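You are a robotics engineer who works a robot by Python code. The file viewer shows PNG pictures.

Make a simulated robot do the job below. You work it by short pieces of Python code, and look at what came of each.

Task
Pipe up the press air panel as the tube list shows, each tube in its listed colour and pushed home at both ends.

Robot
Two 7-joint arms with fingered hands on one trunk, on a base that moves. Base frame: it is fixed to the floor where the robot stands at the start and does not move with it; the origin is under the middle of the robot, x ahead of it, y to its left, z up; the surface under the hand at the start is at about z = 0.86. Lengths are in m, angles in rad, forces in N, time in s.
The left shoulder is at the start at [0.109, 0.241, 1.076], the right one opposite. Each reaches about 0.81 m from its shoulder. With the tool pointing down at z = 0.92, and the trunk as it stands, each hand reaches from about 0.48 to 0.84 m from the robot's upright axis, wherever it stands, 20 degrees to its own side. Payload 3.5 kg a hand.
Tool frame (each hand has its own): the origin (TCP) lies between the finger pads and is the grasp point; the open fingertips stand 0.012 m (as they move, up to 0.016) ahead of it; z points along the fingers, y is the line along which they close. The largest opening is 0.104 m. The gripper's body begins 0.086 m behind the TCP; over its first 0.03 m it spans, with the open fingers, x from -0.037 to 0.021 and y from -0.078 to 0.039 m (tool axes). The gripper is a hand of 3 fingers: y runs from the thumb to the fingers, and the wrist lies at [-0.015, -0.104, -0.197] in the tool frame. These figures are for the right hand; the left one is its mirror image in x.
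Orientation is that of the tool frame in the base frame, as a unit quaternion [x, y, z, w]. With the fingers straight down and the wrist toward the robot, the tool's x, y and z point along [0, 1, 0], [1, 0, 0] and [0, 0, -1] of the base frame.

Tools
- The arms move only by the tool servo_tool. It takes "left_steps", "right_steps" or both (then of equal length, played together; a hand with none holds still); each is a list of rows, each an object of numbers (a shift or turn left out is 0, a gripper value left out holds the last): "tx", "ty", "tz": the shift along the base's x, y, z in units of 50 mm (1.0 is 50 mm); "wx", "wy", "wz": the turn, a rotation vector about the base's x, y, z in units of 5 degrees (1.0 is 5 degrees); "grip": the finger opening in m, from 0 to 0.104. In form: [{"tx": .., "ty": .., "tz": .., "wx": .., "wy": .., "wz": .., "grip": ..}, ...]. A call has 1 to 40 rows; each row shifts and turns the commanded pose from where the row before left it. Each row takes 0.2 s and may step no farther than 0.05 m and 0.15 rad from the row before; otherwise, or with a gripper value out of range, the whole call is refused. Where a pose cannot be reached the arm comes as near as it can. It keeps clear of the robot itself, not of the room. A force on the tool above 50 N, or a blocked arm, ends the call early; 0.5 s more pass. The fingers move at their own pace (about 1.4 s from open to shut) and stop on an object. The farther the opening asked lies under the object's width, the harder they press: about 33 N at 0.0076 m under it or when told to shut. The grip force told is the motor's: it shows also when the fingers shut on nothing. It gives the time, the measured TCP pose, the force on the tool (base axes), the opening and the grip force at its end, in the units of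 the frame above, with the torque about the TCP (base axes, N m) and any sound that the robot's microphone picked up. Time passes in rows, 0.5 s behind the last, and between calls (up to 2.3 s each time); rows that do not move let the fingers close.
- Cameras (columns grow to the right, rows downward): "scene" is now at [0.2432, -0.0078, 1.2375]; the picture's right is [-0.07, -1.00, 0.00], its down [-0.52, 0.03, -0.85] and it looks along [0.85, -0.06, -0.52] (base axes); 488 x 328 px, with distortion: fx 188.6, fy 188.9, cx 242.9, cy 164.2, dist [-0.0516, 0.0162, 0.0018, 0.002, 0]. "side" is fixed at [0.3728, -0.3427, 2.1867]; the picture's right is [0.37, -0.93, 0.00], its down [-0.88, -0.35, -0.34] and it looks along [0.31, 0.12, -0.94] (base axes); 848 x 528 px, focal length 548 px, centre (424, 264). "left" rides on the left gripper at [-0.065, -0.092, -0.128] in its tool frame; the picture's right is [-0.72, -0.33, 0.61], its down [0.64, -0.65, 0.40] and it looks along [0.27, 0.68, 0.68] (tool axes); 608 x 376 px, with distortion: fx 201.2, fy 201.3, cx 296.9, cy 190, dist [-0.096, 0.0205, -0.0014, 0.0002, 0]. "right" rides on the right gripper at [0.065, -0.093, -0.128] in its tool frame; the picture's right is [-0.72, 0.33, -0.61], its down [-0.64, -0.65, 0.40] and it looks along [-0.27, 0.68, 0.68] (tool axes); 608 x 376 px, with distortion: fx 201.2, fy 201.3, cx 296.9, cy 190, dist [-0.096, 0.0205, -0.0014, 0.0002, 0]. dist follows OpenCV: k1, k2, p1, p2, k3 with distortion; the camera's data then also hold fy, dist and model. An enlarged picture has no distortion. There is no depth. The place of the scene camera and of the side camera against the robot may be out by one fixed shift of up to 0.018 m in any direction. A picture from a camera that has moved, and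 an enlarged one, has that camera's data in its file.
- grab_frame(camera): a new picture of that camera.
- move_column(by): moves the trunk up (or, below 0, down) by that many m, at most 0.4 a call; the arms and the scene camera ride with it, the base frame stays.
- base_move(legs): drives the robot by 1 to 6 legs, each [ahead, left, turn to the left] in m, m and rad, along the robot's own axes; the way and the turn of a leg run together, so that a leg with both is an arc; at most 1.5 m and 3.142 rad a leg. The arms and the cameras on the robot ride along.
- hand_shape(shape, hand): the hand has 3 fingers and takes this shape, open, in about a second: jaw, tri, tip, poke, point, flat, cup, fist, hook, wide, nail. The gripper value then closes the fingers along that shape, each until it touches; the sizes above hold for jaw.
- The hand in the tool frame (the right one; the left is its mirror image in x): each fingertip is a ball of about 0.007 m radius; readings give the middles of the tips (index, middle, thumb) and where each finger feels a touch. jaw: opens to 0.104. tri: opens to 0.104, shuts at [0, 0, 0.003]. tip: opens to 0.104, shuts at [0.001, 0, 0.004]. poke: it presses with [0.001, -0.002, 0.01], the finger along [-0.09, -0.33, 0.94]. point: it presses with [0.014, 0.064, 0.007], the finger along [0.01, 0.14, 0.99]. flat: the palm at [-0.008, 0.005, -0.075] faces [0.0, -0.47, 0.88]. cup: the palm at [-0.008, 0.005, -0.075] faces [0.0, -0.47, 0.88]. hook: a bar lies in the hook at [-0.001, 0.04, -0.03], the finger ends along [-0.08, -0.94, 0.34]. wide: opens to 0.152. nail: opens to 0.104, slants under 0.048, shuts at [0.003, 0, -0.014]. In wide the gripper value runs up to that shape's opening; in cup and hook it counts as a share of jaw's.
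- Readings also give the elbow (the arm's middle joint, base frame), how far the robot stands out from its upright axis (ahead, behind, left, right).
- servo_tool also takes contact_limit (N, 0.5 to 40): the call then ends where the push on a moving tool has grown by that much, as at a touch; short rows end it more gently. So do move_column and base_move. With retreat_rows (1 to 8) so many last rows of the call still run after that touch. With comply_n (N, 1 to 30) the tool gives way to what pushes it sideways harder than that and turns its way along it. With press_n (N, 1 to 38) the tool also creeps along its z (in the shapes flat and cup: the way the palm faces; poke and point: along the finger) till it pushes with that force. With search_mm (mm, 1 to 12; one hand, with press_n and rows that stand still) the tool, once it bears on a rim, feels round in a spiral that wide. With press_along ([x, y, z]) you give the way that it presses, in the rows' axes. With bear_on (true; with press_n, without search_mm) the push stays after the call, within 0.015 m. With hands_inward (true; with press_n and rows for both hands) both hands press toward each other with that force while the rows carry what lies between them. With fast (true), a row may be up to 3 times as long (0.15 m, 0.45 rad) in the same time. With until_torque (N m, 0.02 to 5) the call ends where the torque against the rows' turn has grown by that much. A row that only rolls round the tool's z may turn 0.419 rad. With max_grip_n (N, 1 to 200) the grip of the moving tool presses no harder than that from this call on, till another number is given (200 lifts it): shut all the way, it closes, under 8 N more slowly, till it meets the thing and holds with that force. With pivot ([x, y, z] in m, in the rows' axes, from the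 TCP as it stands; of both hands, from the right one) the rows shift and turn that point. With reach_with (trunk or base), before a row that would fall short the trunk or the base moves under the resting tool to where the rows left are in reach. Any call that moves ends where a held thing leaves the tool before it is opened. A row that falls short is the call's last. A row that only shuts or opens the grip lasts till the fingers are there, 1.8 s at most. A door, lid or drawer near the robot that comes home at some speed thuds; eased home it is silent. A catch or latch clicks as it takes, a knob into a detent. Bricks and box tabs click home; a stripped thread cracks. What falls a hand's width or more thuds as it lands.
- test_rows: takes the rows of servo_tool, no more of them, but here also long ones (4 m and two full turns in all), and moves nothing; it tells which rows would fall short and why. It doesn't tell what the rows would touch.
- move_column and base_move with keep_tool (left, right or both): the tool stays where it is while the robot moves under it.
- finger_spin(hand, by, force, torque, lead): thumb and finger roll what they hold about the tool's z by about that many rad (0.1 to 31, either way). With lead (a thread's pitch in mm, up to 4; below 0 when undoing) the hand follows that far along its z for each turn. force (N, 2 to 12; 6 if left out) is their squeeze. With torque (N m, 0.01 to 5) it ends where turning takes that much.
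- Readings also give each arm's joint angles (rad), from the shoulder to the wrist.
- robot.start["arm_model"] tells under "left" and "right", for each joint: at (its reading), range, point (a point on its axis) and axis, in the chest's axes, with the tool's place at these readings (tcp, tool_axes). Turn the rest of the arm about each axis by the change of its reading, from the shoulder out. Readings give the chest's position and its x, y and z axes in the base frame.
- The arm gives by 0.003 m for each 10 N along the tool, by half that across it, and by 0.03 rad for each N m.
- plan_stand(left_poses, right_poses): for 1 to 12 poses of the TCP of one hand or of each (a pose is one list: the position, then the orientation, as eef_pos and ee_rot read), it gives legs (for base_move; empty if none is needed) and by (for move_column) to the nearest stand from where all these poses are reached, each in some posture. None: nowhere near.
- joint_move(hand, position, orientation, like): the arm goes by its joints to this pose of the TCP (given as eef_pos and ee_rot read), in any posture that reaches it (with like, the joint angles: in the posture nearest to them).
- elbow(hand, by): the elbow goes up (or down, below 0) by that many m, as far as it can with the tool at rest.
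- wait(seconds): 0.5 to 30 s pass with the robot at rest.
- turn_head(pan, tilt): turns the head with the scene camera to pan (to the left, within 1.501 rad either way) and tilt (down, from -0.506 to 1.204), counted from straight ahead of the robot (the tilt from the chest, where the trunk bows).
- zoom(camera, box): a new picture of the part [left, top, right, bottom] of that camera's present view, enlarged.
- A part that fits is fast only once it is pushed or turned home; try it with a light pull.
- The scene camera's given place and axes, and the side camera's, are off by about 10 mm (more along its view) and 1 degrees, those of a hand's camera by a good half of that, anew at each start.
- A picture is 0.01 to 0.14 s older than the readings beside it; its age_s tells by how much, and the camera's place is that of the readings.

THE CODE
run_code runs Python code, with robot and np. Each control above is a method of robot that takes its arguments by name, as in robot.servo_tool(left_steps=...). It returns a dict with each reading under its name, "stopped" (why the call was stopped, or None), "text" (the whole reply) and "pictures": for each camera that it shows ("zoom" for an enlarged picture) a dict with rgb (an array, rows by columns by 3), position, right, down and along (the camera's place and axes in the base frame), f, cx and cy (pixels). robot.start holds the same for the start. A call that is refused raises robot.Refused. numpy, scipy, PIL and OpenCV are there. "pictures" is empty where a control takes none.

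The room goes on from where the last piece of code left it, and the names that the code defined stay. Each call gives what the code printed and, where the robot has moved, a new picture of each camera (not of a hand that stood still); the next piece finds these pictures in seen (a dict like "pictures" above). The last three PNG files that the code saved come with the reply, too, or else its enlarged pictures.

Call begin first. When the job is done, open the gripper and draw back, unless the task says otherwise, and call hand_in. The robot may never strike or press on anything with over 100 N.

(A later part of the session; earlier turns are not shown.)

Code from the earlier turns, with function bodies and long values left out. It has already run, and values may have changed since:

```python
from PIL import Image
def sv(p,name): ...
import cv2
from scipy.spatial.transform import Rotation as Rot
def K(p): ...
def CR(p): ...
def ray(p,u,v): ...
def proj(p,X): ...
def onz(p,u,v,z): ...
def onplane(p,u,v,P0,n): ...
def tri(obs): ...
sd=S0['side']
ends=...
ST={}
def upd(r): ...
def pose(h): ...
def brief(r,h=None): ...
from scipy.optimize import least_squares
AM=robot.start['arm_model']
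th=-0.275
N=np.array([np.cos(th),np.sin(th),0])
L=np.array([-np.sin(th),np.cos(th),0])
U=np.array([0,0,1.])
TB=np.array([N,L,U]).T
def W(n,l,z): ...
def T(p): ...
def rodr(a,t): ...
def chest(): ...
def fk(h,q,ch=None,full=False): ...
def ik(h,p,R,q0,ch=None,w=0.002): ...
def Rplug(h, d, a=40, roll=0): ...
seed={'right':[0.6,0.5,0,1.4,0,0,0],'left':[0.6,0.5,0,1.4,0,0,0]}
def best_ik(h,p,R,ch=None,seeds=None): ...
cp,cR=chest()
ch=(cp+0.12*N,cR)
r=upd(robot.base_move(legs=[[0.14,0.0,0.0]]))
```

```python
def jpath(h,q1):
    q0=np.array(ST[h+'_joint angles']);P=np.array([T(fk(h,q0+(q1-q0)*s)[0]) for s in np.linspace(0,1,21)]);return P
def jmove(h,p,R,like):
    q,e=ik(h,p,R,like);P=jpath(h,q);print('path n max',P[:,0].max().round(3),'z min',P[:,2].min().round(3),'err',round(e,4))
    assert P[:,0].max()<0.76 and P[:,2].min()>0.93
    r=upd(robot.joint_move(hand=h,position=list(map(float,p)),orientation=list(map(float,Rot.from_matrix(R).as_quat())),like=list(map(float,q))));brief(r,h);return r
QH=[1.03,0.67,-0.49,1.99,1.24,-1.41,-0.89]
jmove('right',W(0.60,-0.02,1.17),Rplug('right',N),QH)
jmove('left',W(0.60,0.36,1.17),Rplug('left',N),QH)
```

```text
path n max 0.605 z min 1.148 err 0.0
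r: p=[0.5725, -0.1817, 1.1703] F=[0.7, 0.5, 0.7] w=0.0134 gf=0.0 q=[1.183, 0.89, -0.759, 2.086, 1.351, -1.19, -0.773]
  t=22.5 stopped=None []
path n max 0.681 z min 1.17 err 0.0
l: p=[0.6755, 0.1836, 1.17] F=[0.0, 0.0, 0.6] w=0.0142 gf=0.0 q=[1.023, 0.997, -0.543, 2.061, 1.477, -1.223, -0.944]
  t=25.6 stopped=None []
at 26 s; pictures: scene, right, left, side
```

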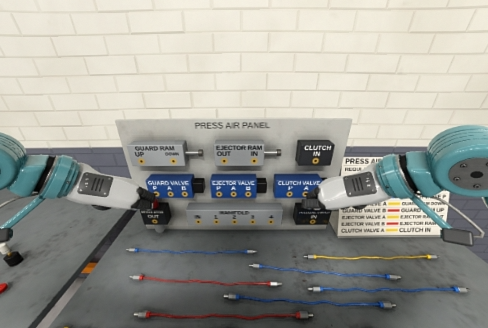

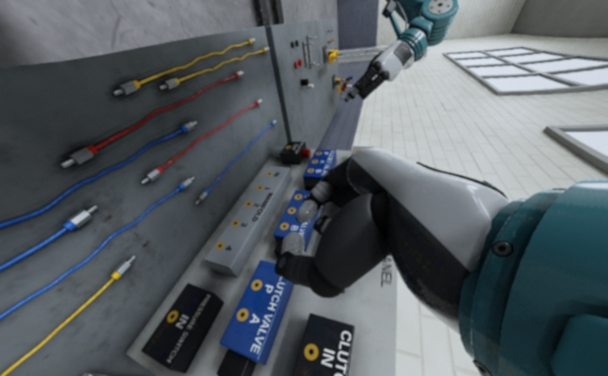

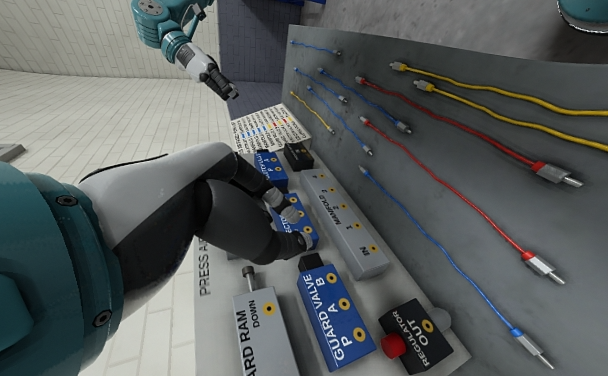

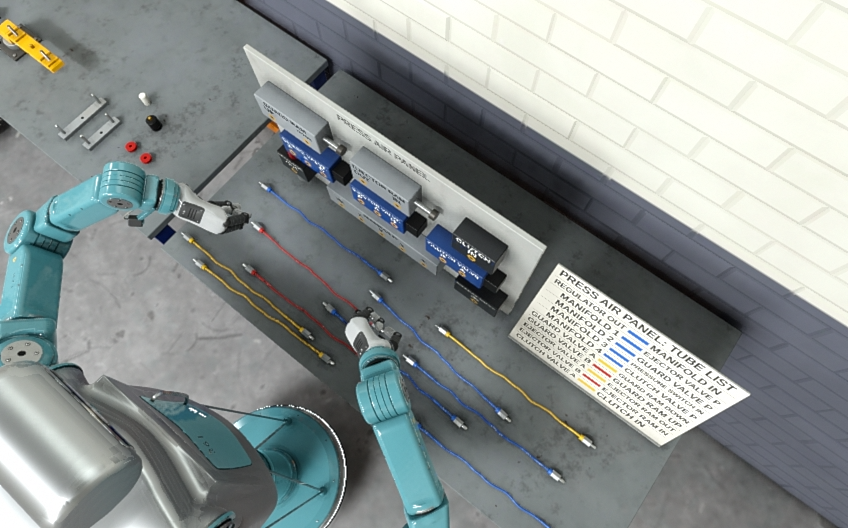

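```python
def rows_for(p0,R0,p1,R1,step=0.03,astep=0.12,grip=None,n=None):
    dp=np.array(p1)-p0;rv=Rot.from_matrix(R1@R0.T).as_rotvec()
    n=n or max(1,int(np.ceil(max(np.linalg.norm(dp)/step,np.linalg.norm(rv)/astep))))
    t=dp/n/0.05;w=np.degrees(rv/n)/5
    row=dict(tx=float(t[0]),ty=float(t[1]),tz=float(t[2]),wx=float(w[0]),wy=float(w[1]),wz=float(w[2]))
    if grip is not None: row['grip']=float(grip)
    return [dict(row) for _ in range(n)]
def perr(h,p,R):
    p0,R0=pose(h);return np.linalg.norm(p0-p),np.linalg.norm(Rot.from_matrix(R@R0.T).as_rotvec())
def go(h,p,R=None,step=0.03,astep=0.12,grip=None,quiet=False,**kw):
    p0,R0=pose(h);R=R0 if R is None else R
    rows=rows_for(p0,R0,p,R,step,astep,grip)
    while rows:
        r=upd(robot.servo_tool(**{h+'_steps':rows[:40]},**kw));rows=rows[40:]
        if r['stopped']: break
    e=perr(h,p,R)
    if not quiet or r['stopped'] or e[0]>0.003 or e[1]>0.03:
        print(f"go {h} T={T(pose(h)[0])} err={e[0]:.4f},{e[1]:.3f} F={T(r[h+'_ft_force']).round(1)} w={r[h+'_gripper_width']} gf={r[h+'_grip_force']} q={np.round(r[h+'_joint angles'],2)} stop={r['stopped']}",extra(r))
    return r
def extra(r):
    known=('time','left_','right_','trunk travel','robot x','stands out','chest ','head pan')
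    return [l for l in r['text'].split('\n') if l and (not l.startswith(known) or 'touch' in l or 'feel' in l)]
def grab(c):
    r=robot.grab_frame(camera=c);p=dict(r['pictures'][c]);p['cam']=c
    if c in('left','right'): p['tool']=pose(c)
    return p
VIEWS=[]
def Rz(deg): return rodr(U,np.radians(deg))
VIEWS.append(grab('scene'));VIEWS.append(grab('left'));VIEWS.append(grab('right'))
for h,sg in(('right',1),('left',-1)):
    for (n,dl,z,yaw,a) in [(0.70,-0.17,1.10,0,40),(0.70,-0.05,1.02,-15,40),(0.70,0.03,1.20,-20,55),(0.68,-0.20,1.25,-10,55),(0.66,-0.22,1.02,-25,50),(0.70,-0.08,1.12,10,30),(0.68,0.05,1.08,-30,45)]:
        go(h,W(n,0.17+sg*dl,z),Rz(sg*yaw)@Rplug(h,N,a))
        upd(robot.wait(seconds=0.5))
        VIEWS.append(grab(h))
    go(h,W(0.56,0.17-sg*0.36,1.17),Rplug(h,N))
VIEWS.append(grab('scene'))
def sheet(ims,cols,name,scale=1):
    H=max(i.shape[0] for i in ims);Wd=max(i.shape[1] for i in ims);rows=(len(ims)+cols-1)//cols
    S=np.zeros((rows*H,cols*Wd,3),np.uint8)
    for k,i in enumerate(ims): S[k//cols*H:k//cols*H+i.shape[0],k%cols*Wd:k%cols*Wd+i.shape[1]]=i
    if scale!=1: S=cv2.resize(S,None,fx=scale,fy=scale,interpolation=cv2.INTER_AREA)
    Image.fromarray(S).save(name)
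sheet([v['rgb'] for v in VIEWS[3:17]],4,'a.png',0.7)
r=robot.zoom(camera='scene',box=[115,115,355,245]);ZS=r['pictures']['zoom'];sv(ZS,'b.png')
```

```text
go right T=[ 0.7016 -0.0024  1.1001] err=0.0029,0.006 F=[-0.2 -0.1 -0.1] w=0.0134 gf=0.1 q=[ 1.16  0.65 -0.86  1.64  1.28 -1.05 -1.06] stop=None ["right joints allow a turn about the tool's z of: [2.443, -2.793]"]
go right T=[0.7007 0.1232 1.0209] err=0.0034,0.009 F=[-0.2  1.2 -0.6] w=0.0134 gf=0.1 q=[ 1.06  0.31 -1.02  1.59  0.61 -1.04 -0.48] stop=None ["right joints allow a turn about the tool's z of: [1.571, -1.92]"]
go right T=[0.6965 0.1991 1.2003] err=0.0036,0.008 F=[-0.9  0.   0.4] w=0.0134 gf=0.0 q=[ 1.37  0.04 -1.03  1.59  0.39 -1.36 -0.33] stop=None ["right joints allow a turn about the tool's z of: [1.92, -1.396]"]
go right T=[ 0.6827 -0.0294  1.2513] err=0.0031,0.007 F=[-0.5 -1.2 -0.1] w=0.0134 gf=0.1 q=[ 1.28  0.7  -0.68  1.92  1.03 -1.26 -0.78] stop=None ["right joints allow a turn about the tool's z of: [3.316, -3.316]"]
go right T=[ 0.658  -0.0509  1.0172] err=0.0036,0.012 F=[ 1.   0.1 -0.3] w=0.0134 gf=0.1 q=[ 0.71  0.74 -0.79  2.04  0.39 -1.   -0.43] stop=None ["right joints allow a turn about the tool's z of: [1.396, -3.84]"]
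go right T=[0.6997 0.0891 1.1212] err=0.0016,0.008 F=[ 0.1 -0.3  0.4] w=0.0134 gf=0.2 q=[ 1.31  0.35 -0.85  1.33  1.38 -1.29 -1.16] stop=None ["right joints allow a turn about the tool's z of: [3.142, -1.92]"]
go right T=[0.6798 0.2229 1.0787] err=0.0032,0.008 F=[-0.3  1.2 -0.2] w=0.0134 gf=0.1 q=[ 1.26 -0.04 -1.22  1.45  0.29 -1.34  0.  ] stop=None ["right joints allow a turn about the tool's z of: [1.396, -1.222]"]
go right T=[ 0.5616 -0.1898  1.1709] err=0.0018,0.006 F=[-0.2  0.3 -0.1] w=0.0134 gf=0.1 q=[ 0.98  1.48 -0.64  2.    1.99 -0.98 -1.39] stop=None ["right joints allow a turn about the tool's z of: [0.524, -2.618]"]
go left T=[0.6986 0.3394 1.0994] err=0.0016,0.007 F=[0.4 0.3 0.2] w=0.0142 gf=0.1 q=[ 1.05  0.74 -0.68  1.65  1.34 -1.13 -1.2 ] stop=None ["left joints allow a turn about the tool's z of: [3.142, -2.269]"]
go left T=[0.7012 0.2202 1.0208] err=0.0014,0.002 F=[-0.4 -0.3  0.2] w=0.0142 gf=0.2 q=[ 0.95  0.43 -0.87  1.68  0.66 -1.06 -0.62] stop=None ["left joints allow a turn about the tool's z of: [2.967, -1.396]"]
go left T=[0.7002 0.1403 1.2011] err=0.0012,0.010 F=[ 0.1 -0.5  0.9] w=0.0142 gf=0.0 q=[ 1.28  0.15 -0.9   1.72  0.4  -1.41 -0.44] stop=None ["left joints allow a turn about the tool's z of: [1.92, -2.443]"]
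go left T=[0.6807 0.3709 1.2495] err=0.0012,0.011 F=[0.4 0.3 0.2] w=0.0142 gf=0.1 q=[ 1.16  0.79 -0.49  1.92  1.13 -1.27 -0.94] stop=None ["left joints allow a turn about the tool's z of: [3.316, -2.618]"]
go left T=[0.6601 0.39   1.0203] err=0.0003,0.002 F=[ 0.2 -0.1 -0.4] w=0.0142 gf=0.0 q=[ 0.56  0.82 -0.55  2.04  0.55 -0.95 -0.61] stop=None ["left joints allow a turn about the tool's z of: [3.84, -1.222]"]
go left T=[0.698  0.2499 1.1186] err=0.0025,0.006 F=[-0.  -0.6  0.8] w=0.0142 gf=0.0 q=[ 1.23  0.45 -0.72  1.39  1.39 -1.37 -1.24] stop=None ["left joints allow a turn about the tool's z of: [2.094, -3.316]"]
go left T=[0.6804 0.1198 1.0807] err=0.0009,0.006 F=[0.1 0.3 0.7] w=0.0142 gf=0.0 q=[ 1.12  0.1  -1.04  1.64  0.24 -1.4  -0.16] stop=None ["left joints allow a turn about the tool's z of: [1.571, -1.571]"]
go left T=[0.5592 0.5295 1.1689] err=0.0014,0.004 F=[ 0.2 -0.3 -0.9] w=0.0142 gf=0.0 q=[ 0.53  1.67 -0.31  1.88  2.26 -0.93 -1.69] stop=None ["left joints allow a turn about the tool's z of: [2.443, -1.745]"]
at 63 s; pictures: scene, right, left, side, a.png, b.png
```

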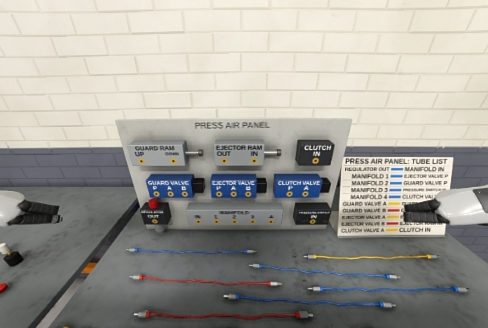

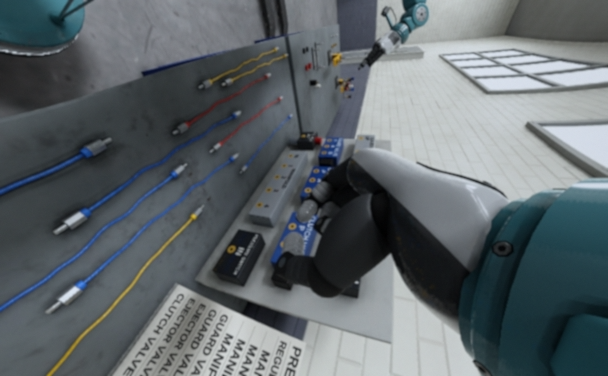

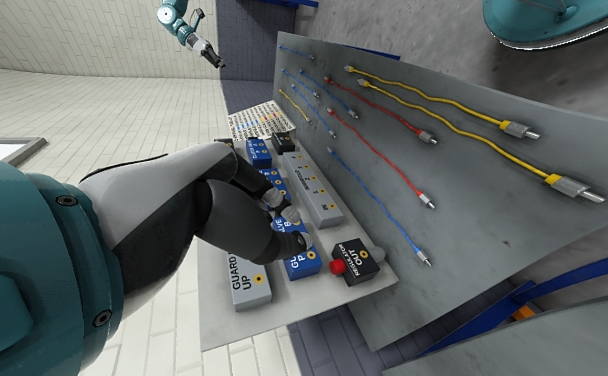

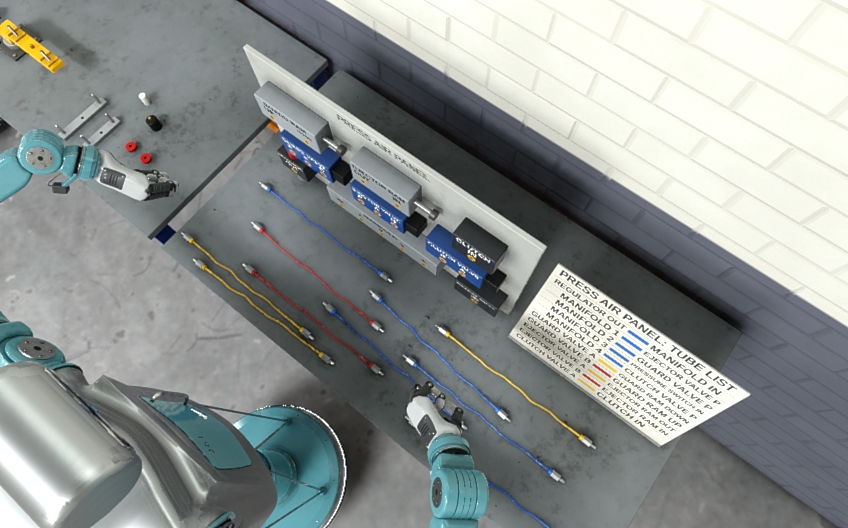

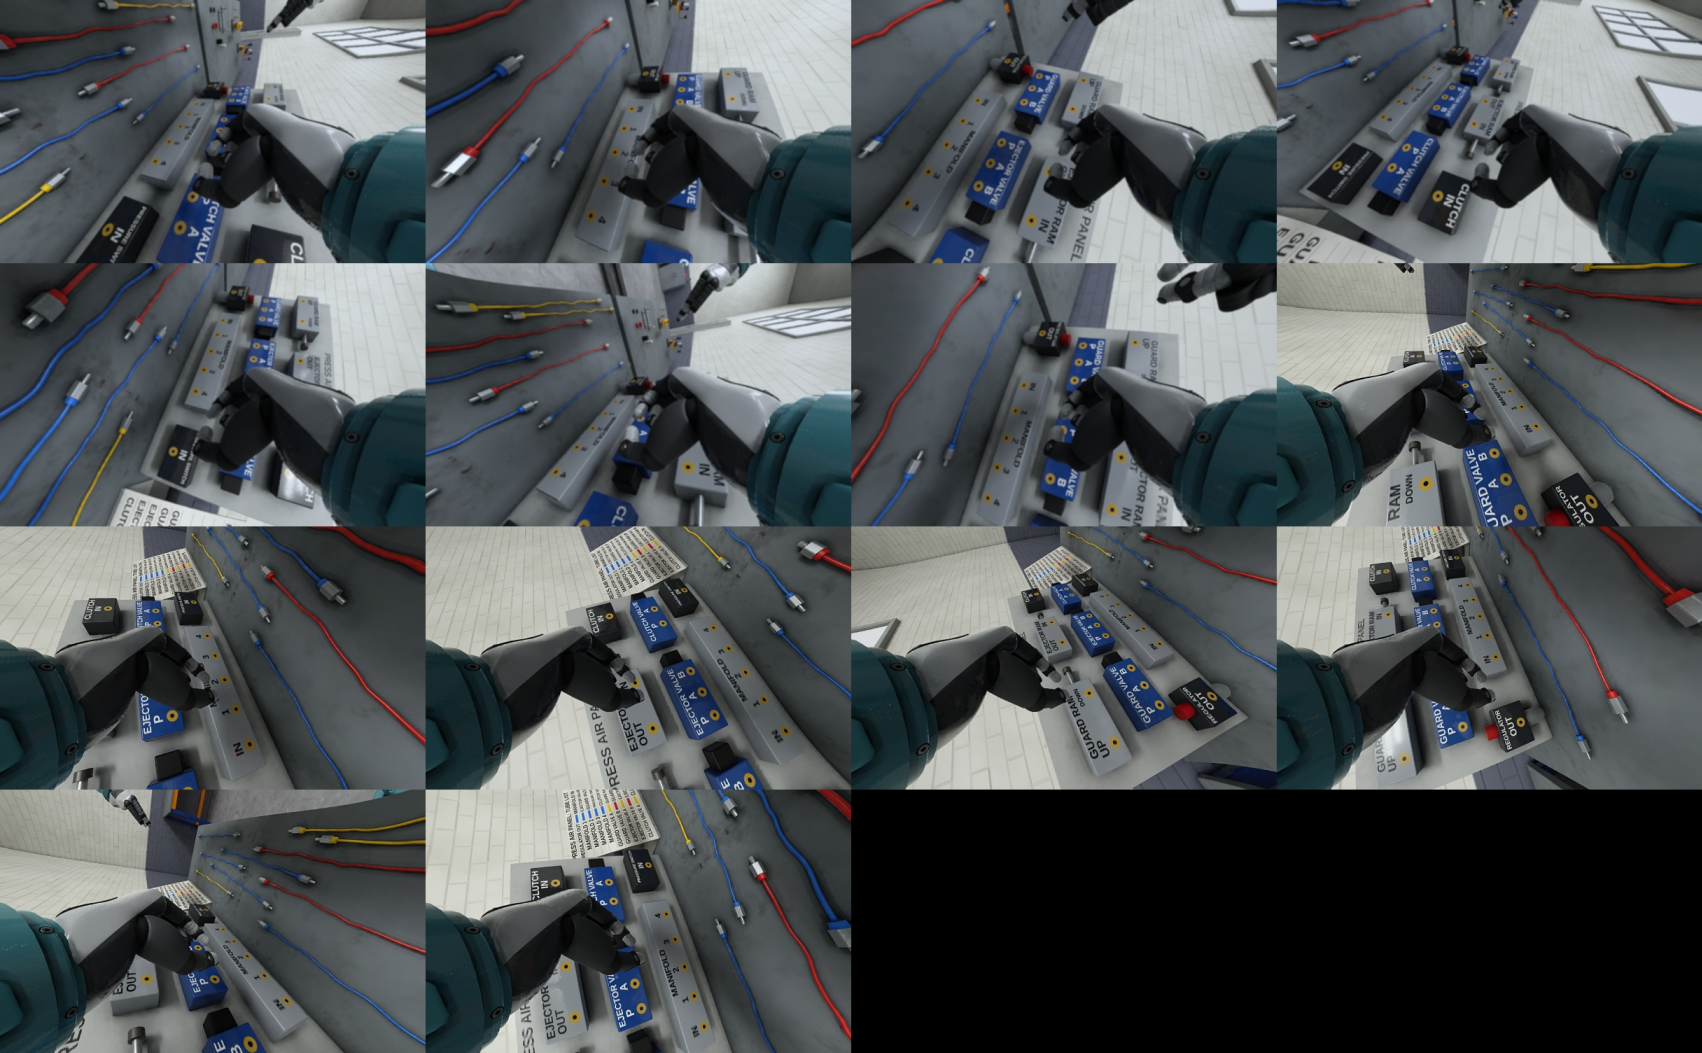

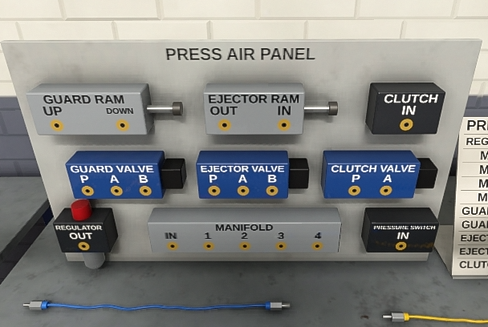

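```python
pz={'GUP':(56,126),'GDN':(122,125),'EOUT':(223,125),'EIN':(284,125),'CIN':(405,125),'GP':(88,191),'GA':(117,191),'GB':(146,191),'EP':(214,191),'EA':(243,191),'EB':(272,191),'CP':(354,191),'CA':(386,191),'REG':(84,246),'MIN':(173,246),'M1':(209,246),'M2':(245,246),'M3':(281,246),'M4':(317,246),'PS':(401,246)}
PORT={k:onplane(ZS,*v,W(0.80,0,0),N) for k,v in pz.items()}
def rings(p):
    im=p['rgb'].astype(np.float32);s=3
    im=cv2.resize(im,None,fx=s,fy=s,interpolation=cv2.INTER_CUBIC)
    r,g,b=im[...,0],im[...,1],im[...,2]
    y=(np.minimum(r,g*1.35)-b)/(r+g+b+40)
    m=((y>0.12)&(r>g)&(g>0.55*r)&(r>60)).astype(np.uint8)
    cs,_=cv2.findContours(m,cv2.RETR_EXTERNAL,cv2.CHAIN_APPROX_NONE);out=[]
    for c in cs:
        if len(c)<12: continue
        hull=cv2.convexHull(c);A=cv2.contourArea(c);Ah=cv2.contourArea(hull)
        if Ah<60 or A/Ah<0.85: continue
        M=cv2.moments(hull);(x,y_),(a,b_),an=cv2.fitEllipse(c)
        if abs(np.pi*a*b_/4/Ah-1)>0.1 or max(a,b_)/min(a,b_)>3.2: continue
        out.append(((M['m10']/M['m00']+.5)/s-.5,(M['m01']/M['m00']+.5)/s-.5,max(a,b_)/s,min(a,b_)/s))
    return np.array(out).reshape(-1,4)
for v in VIEWS: v['rings']=rings(v)
print([len(v['rings']) for v in VIEWS])
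CAL={c:np.zeros(6) for c in('left','right','scene','side')}
def cal(p,c=None,x=None):
    c=c or p['cam'];x=CAL[c] if x is None else x;q=dict(p);R=CR(p)
    q['position']=np.array(p['position'])+R@x[:3];R2=R@Rot.from_rotvec(x[3:]).as_matrix()
    q['right'],q['down'],q['along']=R2.T;return q
names=list(pz)
def match(tol):
    obs=[]
    for i,v in enumerate(VIEWS):
        q=cal(v);X=np.array([PORT[k] for k in names]);uv=proj(q,X);dep=(X-q['position'])@q['along']
        for rg in v['rings']:
            d=np.linalg.norm(uv-rg[:2],axis=1);d[dep<0.05]=1e9;j=np.argmin(d);dist=np.linalg.norm(X[j]-q['position'])
            if d[j]*dist/v['f']<tol: obs.append((i,j,rg[0],rg[1]))
    return obs
def BA(obs):
    cams=['left','right','scene']
    def f(x):
        X=x[:60].reshape(20,3);res=[]
        for i,v in enumerate(VIEWS):
            o=[a for a in obs if a[0]==i]
            if not o: continue
            k=cams.index(v['cam']);q=cal(v,x=x[60+6*k:66+6*k])
            res.append((proj(q,X[[a[1] for a in o]]).reshape(-1,2)-np.array([a[2:] for a in o])).ravel())
        res.append(x[60:]/np.tile([.01,.01,.01,.02,.02,.02],3)*0.3)
        res.append((x[:60]-x0[:60])*1.0)
        return np.concatenate(res)
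    x0=np.r_[np.array([PORT[k] for k in names]).ravel(),np.concatenate([CAL[c] for c in cams])]
    s=least_squares(f,x0,loss='soft_l1',f_scale=0.7,x_scale=0.01)
    for j,k in enumerate(names): PORT[k]=s.x[3*j:3*j+3]
    for k,c in enumerate(cams): CAL[c]=s.x[60+6*k:66+6*k]
    r=s.fun[:2*len(obs)];print(len(obs),'rms',np.sqrt(np.mean(r**2)),'med',np.median(abs(r)));return r
for tol in(0.016,0.008,0.004): obs=match(tol);res=BA(obs)
print(CAL)
for j,k in enumerate(names): print(k,T(PORT[k]),sum(o[1]==j for o in obs))
res=res.reshape(-1,2)
for i,v in enumerate(VIEWS):
    m=np.array([o[0]==i for o in obs]);print(i,v['cam'],m.sum(),res[m].mean(0).round(2),res[m].std(0).round(2))
```

```text
[20, 15, 14, 12, 11, 17, 17, 14, 8, 14, 15, 13, 17, 21, 17, 13, 16, 22]
152 rms 0.2873941970685417 med 0.12398212288243826
237 rms 0.3569737189463326 med 0.1793014462828566
241 rms 0.35668101650433454 med 0.18628656458795945
{'left': array([ 0.0047,  0.0021, -0.0077,  0.0084,  0.0074,  0.0201]), 'right': array([ 0.0007, -0.0033, -0.0044,  0.0045,  0.01  ,  0.002 ]), 'scene': array([ 0.0017,  0.0143,  0.0237, -0.0061, -0.0102,  0.001 ]), 'side': array([0., 0., 0., 0., 0., 0.])}
GUP [0.8002 0.4552 1.1816] 7
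GDN [0.7999 0.3558 1.1817] 9
EOUT [0.7997 0.2008 1.1806] 10
EIN [0.7992 0.111  1.1809] 9
CIN [ 0.8002 -0.0741  1.1809] 10
GP [0.8004 0.4341 1.0618] 9
GA [0.8002 0.386  1.0616] 9
GB [0.8001 0.3383 1.0614] 11
EP [0.7997 0.2244 1.0615] 15
EA [0.7997 0.1761 1.0612] 11
EB [0.7995 0.1282 1.0614] 12
CP [ 0.7995 -0.0075  1.0613] 9
CA [ 0.7997 -0.0596  1.0612] 8
REG [0.7999 0.4664 0.9418] 14
MIN [0.7997 0.3065 0.9417] 14
M1 [0.7994 0.2414 0.9418] 18
M2 [0.7993 0.1764 0.9417] 18
M3 [0.7992 0.1116 0.9416] 18
M4 [0.7991 0.0465 0.9415] 18
PS [ 0.7994 -0.1031  0.9412] 12
0 scene 18 [0.01 0.01] [0.08 0.13]
1 left 13 [-0.31 -0.09] [0.19 0.11]
2 right 12 [ 0.02 -0.25] [0.2  0.21]
3 right 10 [-0.01 -0.08] [0.51 0.1 ]
4 right 11 [ 0.37 -0.09] [0.04 0.23]
5 right 16 [-0.18  0.22] [0.67 0.11]
6 right 15 [-0.16  0.09] [0.14 0.12]
7 right 14 [0.23 0.21] [0.12 0.08]
8 right 7 [0.14 0.57] [0.29 0.29]
9 right 14 [-0.14 -0.5 ] [0.66 0.37]
10 left 12 [ 0.39 -0.38] [0.19 0.22]
11 left 10 [0.66 0.04] [0.18 0.34]
12 left 14 [-0.02 -0.06] [0.14 0.13]
13 left 18 [0.24 0.14] [0.17 0.2 ]
14 left 15 [-0.15  0.4 ] [0.17 0.23]
15 left 9 [-0.72 -0.07] [0.17 0.12]
16 left 13 [-0.26 -0.02] [0.25 0.23]
17 scene 20 [-0.01 -0.01] [0.08 0.1 ]
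at 63 s; pictures: none, as the robot has not moved
```

```python
def zoom(c,box):
    r=robot.zoom(camera=c,box=[int(round(b)) for b in box]);p=dict(r['pictures']['zoom']);p['cam']=c
    if c in('left','right'): p['tool']=pose(c)
    return p
SZ={'left':(608,376),'right':(608,376),'scene':(488,328),'side':(848,528)}
def zoomat(c,X,half=0.04,base=None,maxz=6):
    b=base or grab(c);q=cal(b);u,v=proj(q,X);dist=np.linalg.norm(np.array(X)-q['position'])
    w,hh=SZ[c];hy=max(half/dist*b['f'],hh/2/maxz);hx=hy*w/hh
    u=np.clip(u,hx,w-hx);v=np.clip(v,hy,hh-hy)
    return cal(zoom(c,[u-hx,v-hy,u+hx,v+hy]))
go('left',W(0.60,0.22,1.30),Rz(0)@Rplug('left',N,5))
z1=zoomat('scene',pose('left')[0]+0.03*U,0.06);z2=zoomat('left',pose('left')[0],0.03)
r=upd(robot.hand_shape(shape='nail',hand='left'));r=upd(robot.servo_tool(left_steps=[{'grip':0.016}]))
z3=zoomat('scene',pose('left')[0]+0.03*U,0.06);z4=zoomat('left',pose('left')[0]+0.01*U,0.03)
sheet([z['rgb'] for z in(z1,z2,z3,z4)],2,'a.png')
```

```text
go left T=[0.6013 0.2205 1.3002] err=0.0014,0.006 F=[-0.9  0.1 -0.4] w=0.0142 gf=0.1 q=[ 1.73  0.32 -0.8   1.23  1.69 -1.78 -0.58] stop=None ["left joints allow a turn about the tool's z of: [0.698, -3.316]"]
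at 70 s; pictures: scene, left, side, a.png
```

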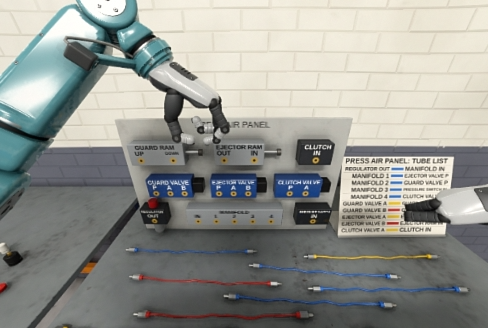

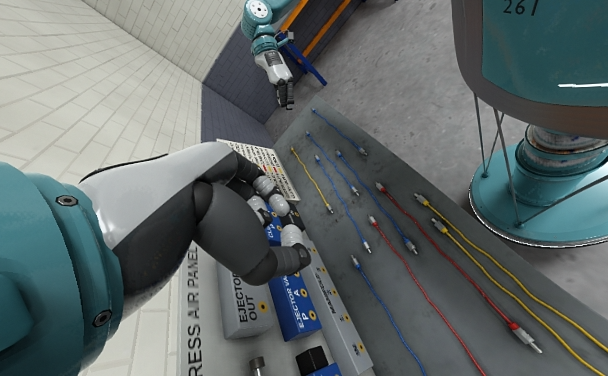

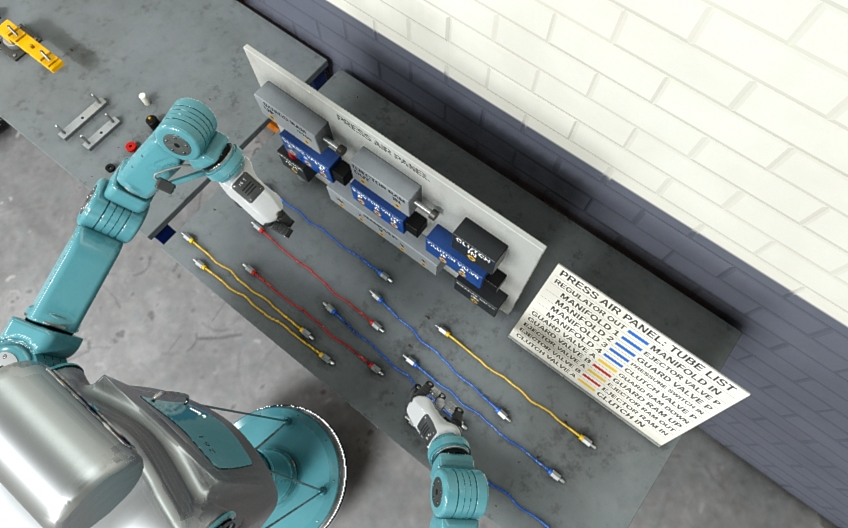

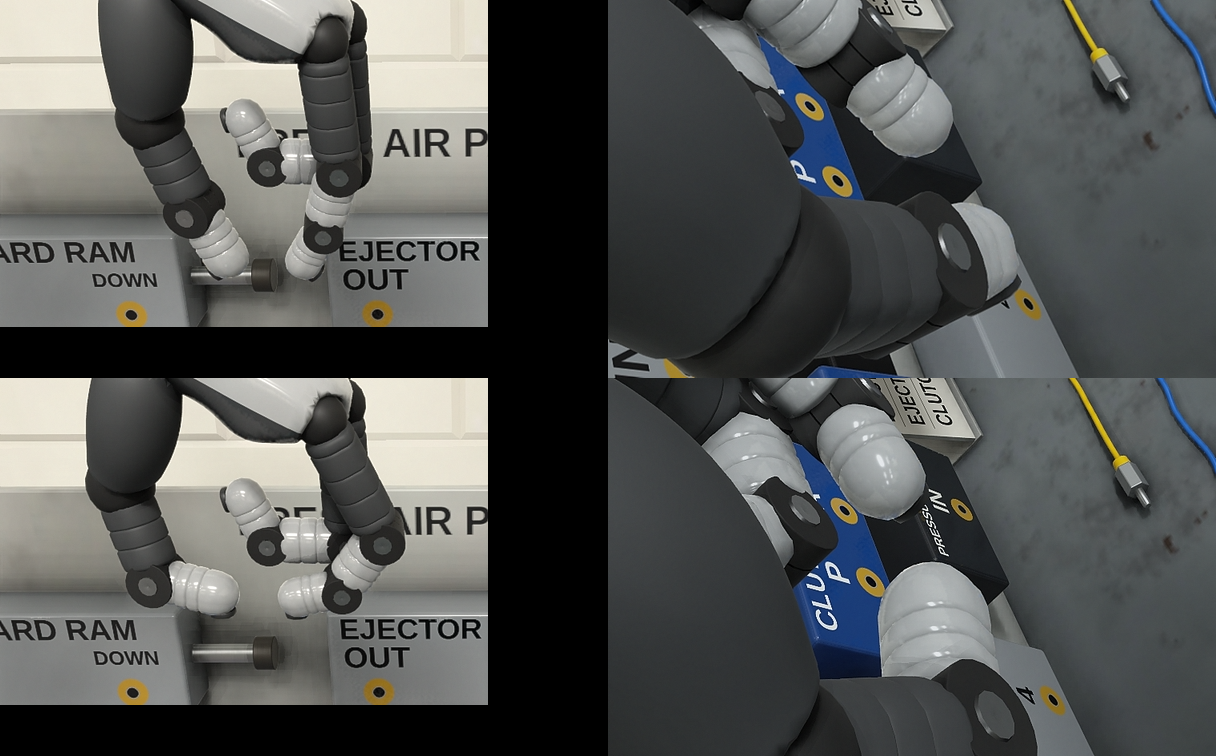

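```python
r=upd(robot.hand_shape(shape='tip',hand='left'));r=upd(robot.servo_tool(left_steps=[{'grip':0.035}]))
def simpath(h,ways,q=None,ch=None,verbose=True):
    q=np.array(ST[h+'_joint angles']) if q is None else q;p0,R0=fk(h,q,ch);worst=0
    for p1,R1 in ways:
        rv=Rot.from_matrix(R1@R0.T).as_rotvec();n=max(1,int(np.ceil(max(np.linalg.norm(p1-p0)/0.04,np.linalg.norm(rv)/0.15))))
        for s in np.linspace(0,1,n+1)[1:]:
            q,e=ik(h,p0+(p1-p0)*s,Rot.from_rotvec(rv*s).as_matrix()@R0,q,ch);worst=max(worst,e)
        p0,R0=p1,R1
        if verbose: print(T(p1).round(3),q.round(2),round(worst,4),'elbow',T(fk(h,q,ch,True)[2][3]).round(2))
    return q,worst
Rp=Rplug('left',L)
simpath('left',[(W(0.66,0.50,1.05),Rplug('left',L+N)),(W(0.72,0.539,0.95),Rp),(W(0.741,0.539,0.87),Rp),(W(0.72,0.5,0.96),Rp),(W(0.74,0.466,0.942),Rplug('left',N)),(W(0.79,0.466,0.942),Rplug('left',N))])
```

```text
[0.66 0.5  1.05] [ 0.88  1.13 -0.82  1.95  0.72 -0.98 -0.2 ] 0.0 elbow [0.27 0.65 1.18]
[0.72  0.539 0.95 ] [ 0.94  0.62 -0.89  1.34  0.1  -1.33  0.36] 0.0 elbow [0.36 0.54 1.11]
[0.741 0.539 0.87 ] [ 0.93  0.47 -0.94  0.97  0.   -1.07  0.44] 0.0 elbow [0.37 0.5  1.09]
[0.72 0.5  0.96] [ 0.96  0.55 -0.9   1.37  0.07 -1.42  0.37] 0.0 elbow [0.37 0.52 1.11]
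[0.74  0.466 0.942] [ 0.98  0.77 -0.85  1.03  1.83 -0.9  -2.  ] 0.0 elbow [0.35 0.58 1.14]
[0.79  0.466 0.942] [ 1.2   0.5  -0.84  0.45  1.85 -1.03 -2.29] 0.0001 elbow [0.41 0.51 1.16]
at 73 s; pictures: scene, left, side
```

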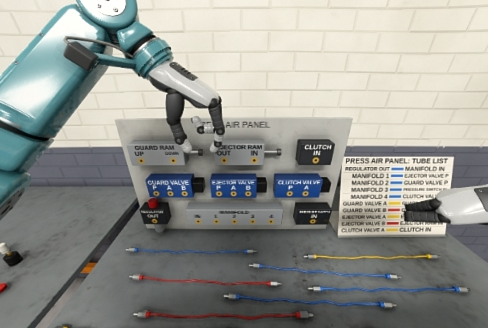

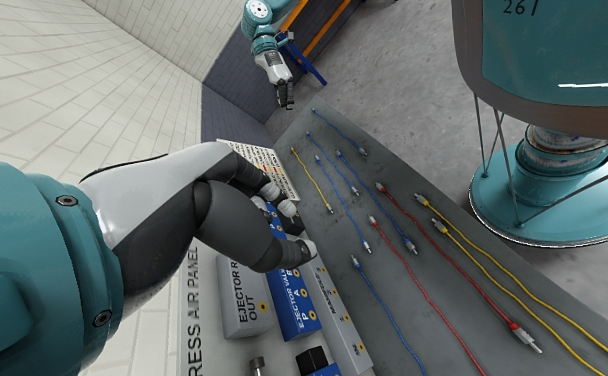

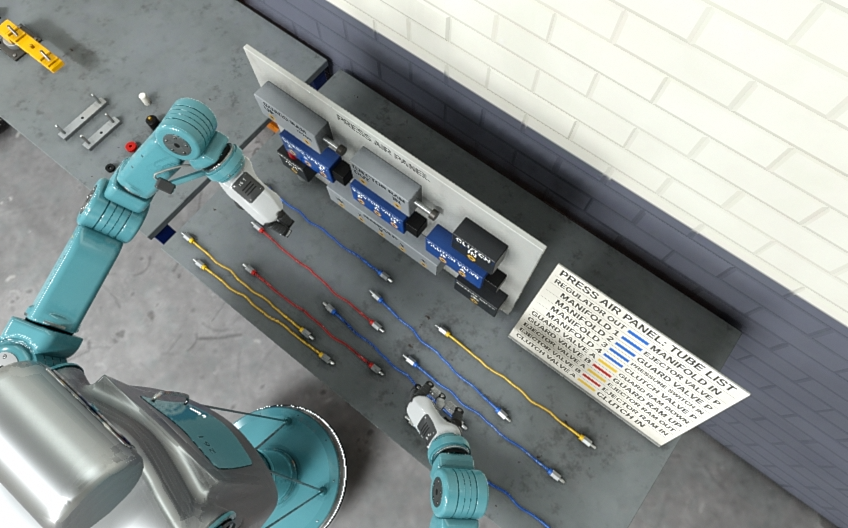

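```python
def basepos():
    x,y,hd=ST['robot x, y, heading'];return T([x,y,0])[:2],hd-th
def base_to(n,l,**kw):
    x,y,hd=ST['robot x, y, heading'];d=W(n,l,0)[:2]-np.array([x,y]);c,s=np.cos(hd),np.sin(hd)
    r=upd(robot.base_move(legs=[[float(c*d[0]+s*d[1]),float(-s*d[0]+c*d[1]),float(th-hd)]],**kw));print('base',basepos(),r['stopped'],extra(r));return r
go('left',W(0.62,0.45,1.12),Rplug('left',L+N))
base_to(0.145,0.20)
go('left',W(0.70,0.52,1.0),Rp)
go('left',W(0.735,0.535,0.92),Rp)
upd(robot.wait(seconds=0.5))
c0=W(0.741,0.539,0.866)
z1=zoomat('left',c0,0.04);z2=zoomat('scene',c0,0.03);z3=zoomat('side',c0,0.03)
sv(z1,'a.png');sv(z2,'b.png');sv(z3,'c.png')
```

```text
go left T=[0.619  0.4511 1.1215] err=0.0021,0.003 F=[-0.2 -0.7 -0.2] w=0.0342 gf=0.1 q=[ 1.06  1.13 -0.84  2.19  0.78 -1.25 -0.06] stop=None ["left joints allow a turn about the tool's z of: [3.665, -3.142]"]
base (array([0.1465, 0.1984]), -0.0010000000000000009) None []
go left T=[0.7003 0.5174 1.0027] err=0.0038,0.007 F=[-0.4  0.4 -0.3] w=0.0342 gf=0.0 q=[ 0.98  0.64 -1.01  1.73  0.15 -1.71  0.49] stop=None ["left joints allow a turn about the tool's z of: [2.094, -1.92]"]
go left T=[0.7351 0.5356 0.918 ] err=0.0021,0.008 F=[-0.1  0.1  0.7] w=0.0342 gf=0.1 q=[ 0.93  0.58 -1.08  1.42  0.07 -1.42  0.56] stop=None ["left joints allow a turn about the tool's z of: [1.571, -1.222]"]
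at 80 s; pictures: scene, right, left, side, a.png, b.png, c.png
```

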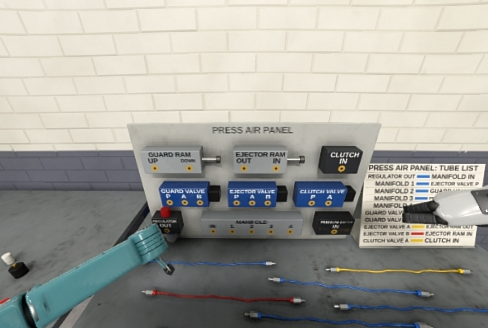

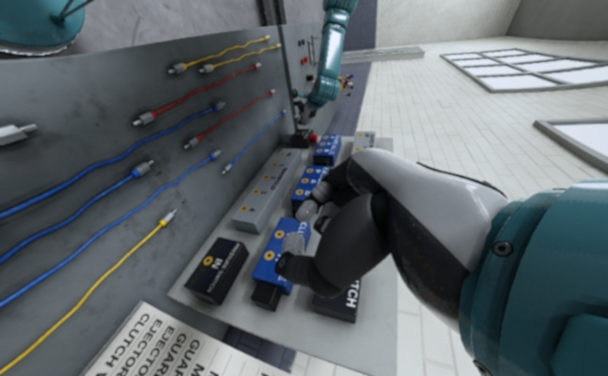

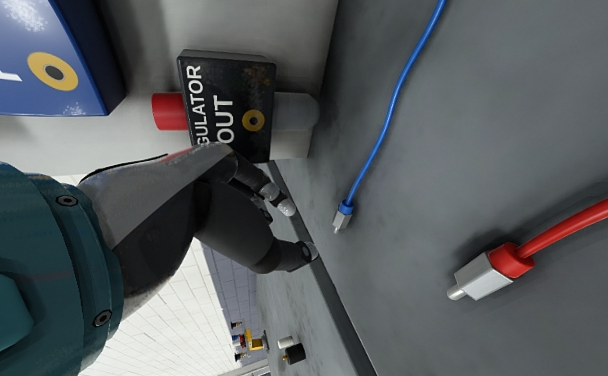

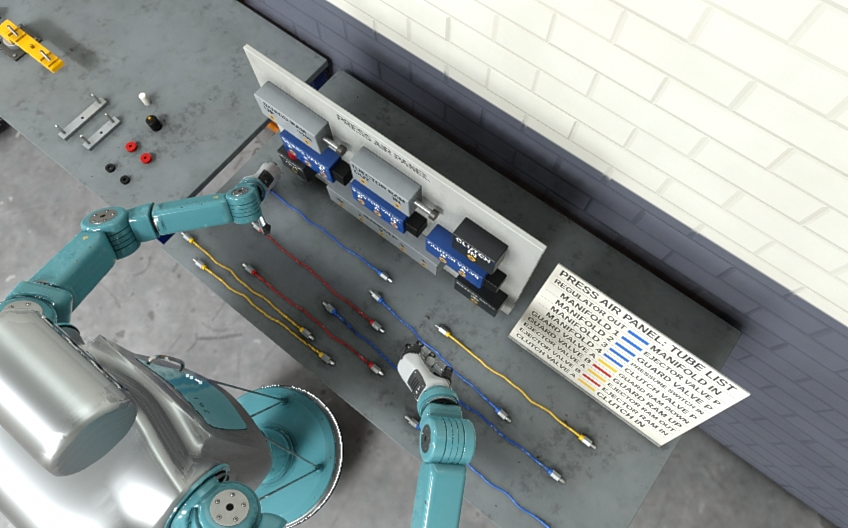

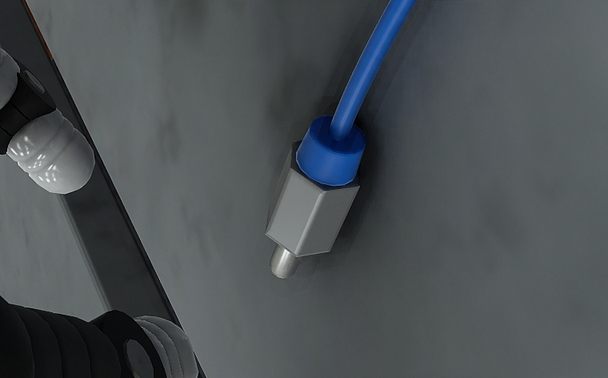

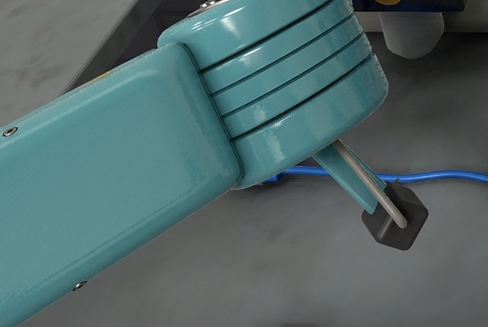

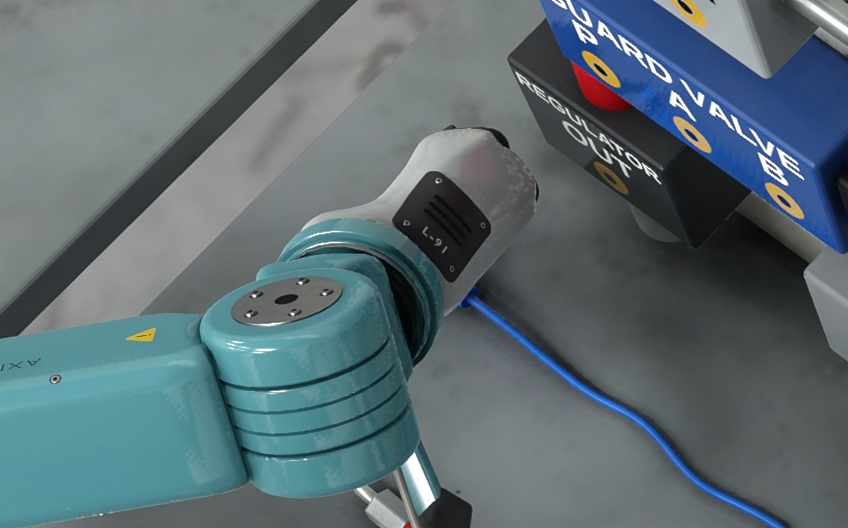

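```python
A1=z1
go('left',W(0.72,0.66,0.93),Rp)
upd(robot.wait(seconds=0.5))
A2=zoomat('left',c0,0.03)
go('left',W(0.69,0.60,0.96),Rz(-25)@Rp)
upd(robot.wait(seconds=0.5))
A3=zoomat('left',c0,0.03)
def big(p,s=2): return cv2.resize(p['rgb'],None,fx=s,fy=s,interpolation=cv2.INTER_CUBIC)
sv(A2,'a.png');sv(A3,'b.png')
```

```text
go left T=[0.7187 0.6605 0.9301] err=0.0014,0.004 F=[ 0.3 -1.1  0.8] w=0.0342 gf=0.0 q=[ 0.89  0.86 -1.02  1.46  0.21 -1.21  0.47] stop=None ["left joints allow a turn about the tool's z of: [1.571, -1.571]"]
go left T=[0.691  0.599  0.9616] err=0.0021,0.006 F=[-0.6  0.4  0. ] w=0.0342 gf=0.1 q=[ 0.83  1.08 -1.02  1.85  0.32 -1.03  0.3 ] stop=None ["left joints allow a turn about the tool's z of: [3.316, -3.491]"]
at 84 s; pictures: scene, left, side, a.png, b.png
```

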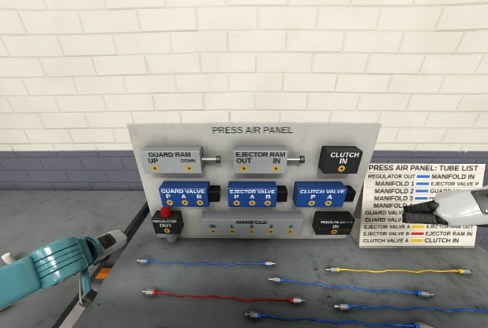

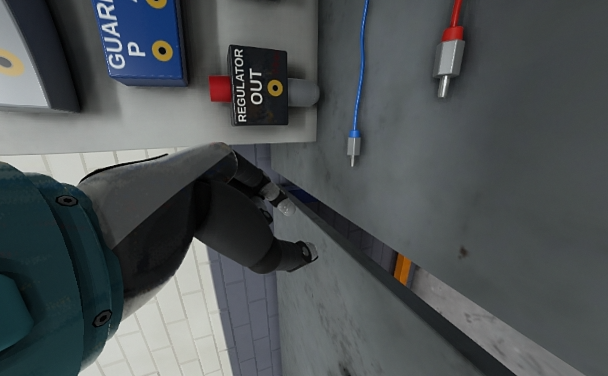

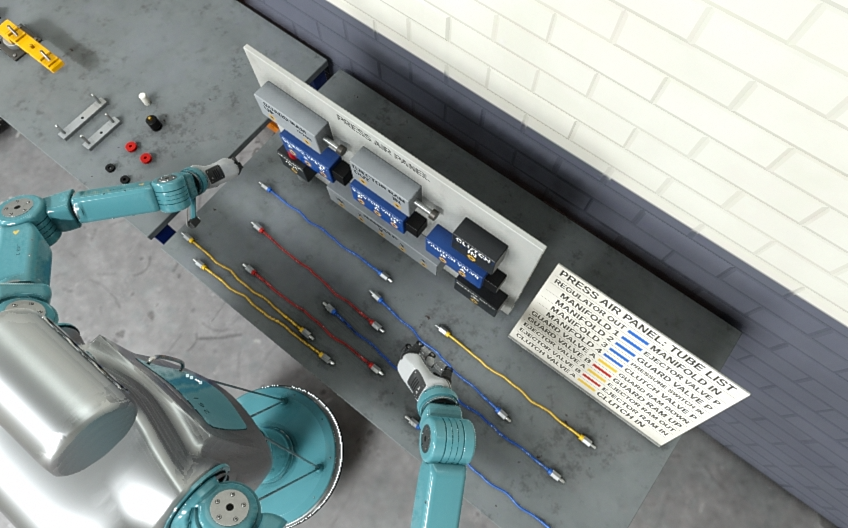

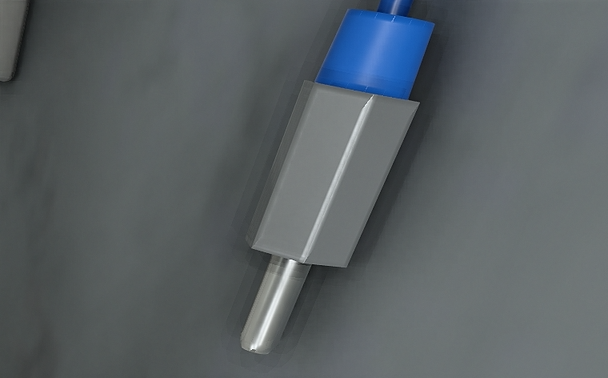

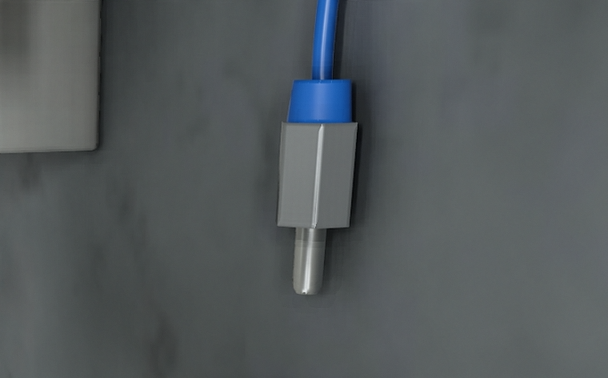

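```python
F={'rm':[(325,191),(372,95),(322,124)],'fm':[(296,257),(301,263),(314,227)],'rl':[(293,169),(315,83),(286,124)],'fl':[(265,234),(251,248),(282,226)],'rr':[(360,185),(420,102),(358,123)],'fr':[(330,251),(346,267),(349,227)],'tip':[(282,270),(255,351),(306,294)],'col':[(339,135),(392,16),(322,80)]}
for k,v in F.items():
    X,e=tri([(p,*q) for p,q in zip((A1,A2,A3),v)]);print(k,T(X),e)
```

```text
rm [0.7275 0.5247 0.8721] [0.0001 0.0006 0.0007]
fm [0.7272 0.5441 0.8725] [0.0001 0.0007 0.0008]
rl [0.7342 0.5247 0.8755] [0.0001 0.0006 0.0006]
fl [0.7342 0.5443 0.8755] [0.0005 0.0007 0.0011]
rr [0.7272 0.5246 0.8641] [0.0003 0.0004 0.0007]
fr [0.727  0.5443 0.8642] [0.0002 0.0005 0.0006]
tip [0.734  0.5584 0.8676] [0.0001 0.0003 0.0004]
col [0.7338 0.5166 0.8679] [0.0001 0.0005 0.0006]
at 84 s; pictures: none, as the robot has not moved
```

```python
def plug_lines(c,d,u=None):
    d=np.array(d)/np.linalg.norm(d);u=U if u is None else u;u=u-d*(u@d);u/=np.linalg.norm(u);s=np.cross(d,u);Ls=[]
    def ring(x,r,n=24): return np.array([c+d*x+r*(np.cos(t)*u+np.sin(t)*s) for t in np.linspace(0,2*np.pi,n+1)])
    a,b=ring(-.01,.008,6),ring(.01,.008,6);Ls+=[a,b]+[np.array([a[i],b[i]]) for i in range(6)]
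    Ls+=[ring(-.018,.0055),ring(.0225,.003),np.array([c+d*.01,c+d*.024])];return Ls
def overlay(p,Ls,col=(0,255,0),im=None):
    im=(p['rgb'] if im is None else im).copy()
    for l in Ls: cv2.polylines(im,[np.round(proj(p,l).reshape(-1,2)*16).astype(np.int32)],False,col,1,cv2.LINE_AA,4)
    return im
def fine(h,p,R,tol=0.0007,n=3,**kw):
    for i in range(n):
        e=perr(h,p,R)
        if e[0]<tol and e[1]<0.012: break
        r=go(h,p,R,quiet=True,**kw)
        if r['stopped']: return r
    return None
GOFF=np.array([0,0,0.003])
def grasp_pose(h,c,d,a=40,back=0.002,dz=0.0005):
    R=Rplug(h,d,a);return np.array(c)-back*np.array(d)+dz*U-R@GOFF,R
c=W(0.7342,0.5345,0.868);d=L
pg,Rg=grasp_pose('left',c,d)
go('left',pg+0.04*U,Rg,grip=0.03);fine('left',pg+0.02*U,Rg)
r=go('left',pg,Rg,step=0.005,contact_limit=4);print(T(pg));
r=fine('left',pg,Rg,contact_limit=4);upd(robot.wait(seconds=0.5));print(T(pose('left')[0]),ST['left_ft_force'],ST['left_fingertips'])
z1=zoomat('left',c,0.03);Image.fromarray(overlay(z1,plug_lines(c,d))).save('a.png')
```

```text
go left T=[0.7327 0.5304 0.9107] err=0.0015,0.009 F=[ 0.4 -0.1  0.1] w=0.032 gf=0.2 q=[ 0.9   0.56 -1.05  1.41  0.05 -1.42  0.55] stop=None ["left joints allow a turn about the tool's z of: [1.571, -1.222]"]
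go left T=[0.735  0.5299 0.8717] err=0.0014,0.009 F=[-0.8 -0.6 -0.1] w=0.032 gf=0.0 q=[ 0.88  0.51 -1.1   1.29  0.   -1.32  0.61] stop=None ['left_touch: [-, -, [-0.004, -0.0264, 0.0125]]', "left joints allow a turn about the tool's z of: [1.396, -1.047]"]
[0.7342 0.5306 0.8708]
[0.7356 0.5328 0.8701] [0.8, 0.2, 5.6] [[-0.0011, 0.0147, 0.0022], [0.01, -0.0041, -0.0504], [-0.0002, -0.0129, 0.0009]]
at 91 s; pictures: scene, left, side, a.png
```

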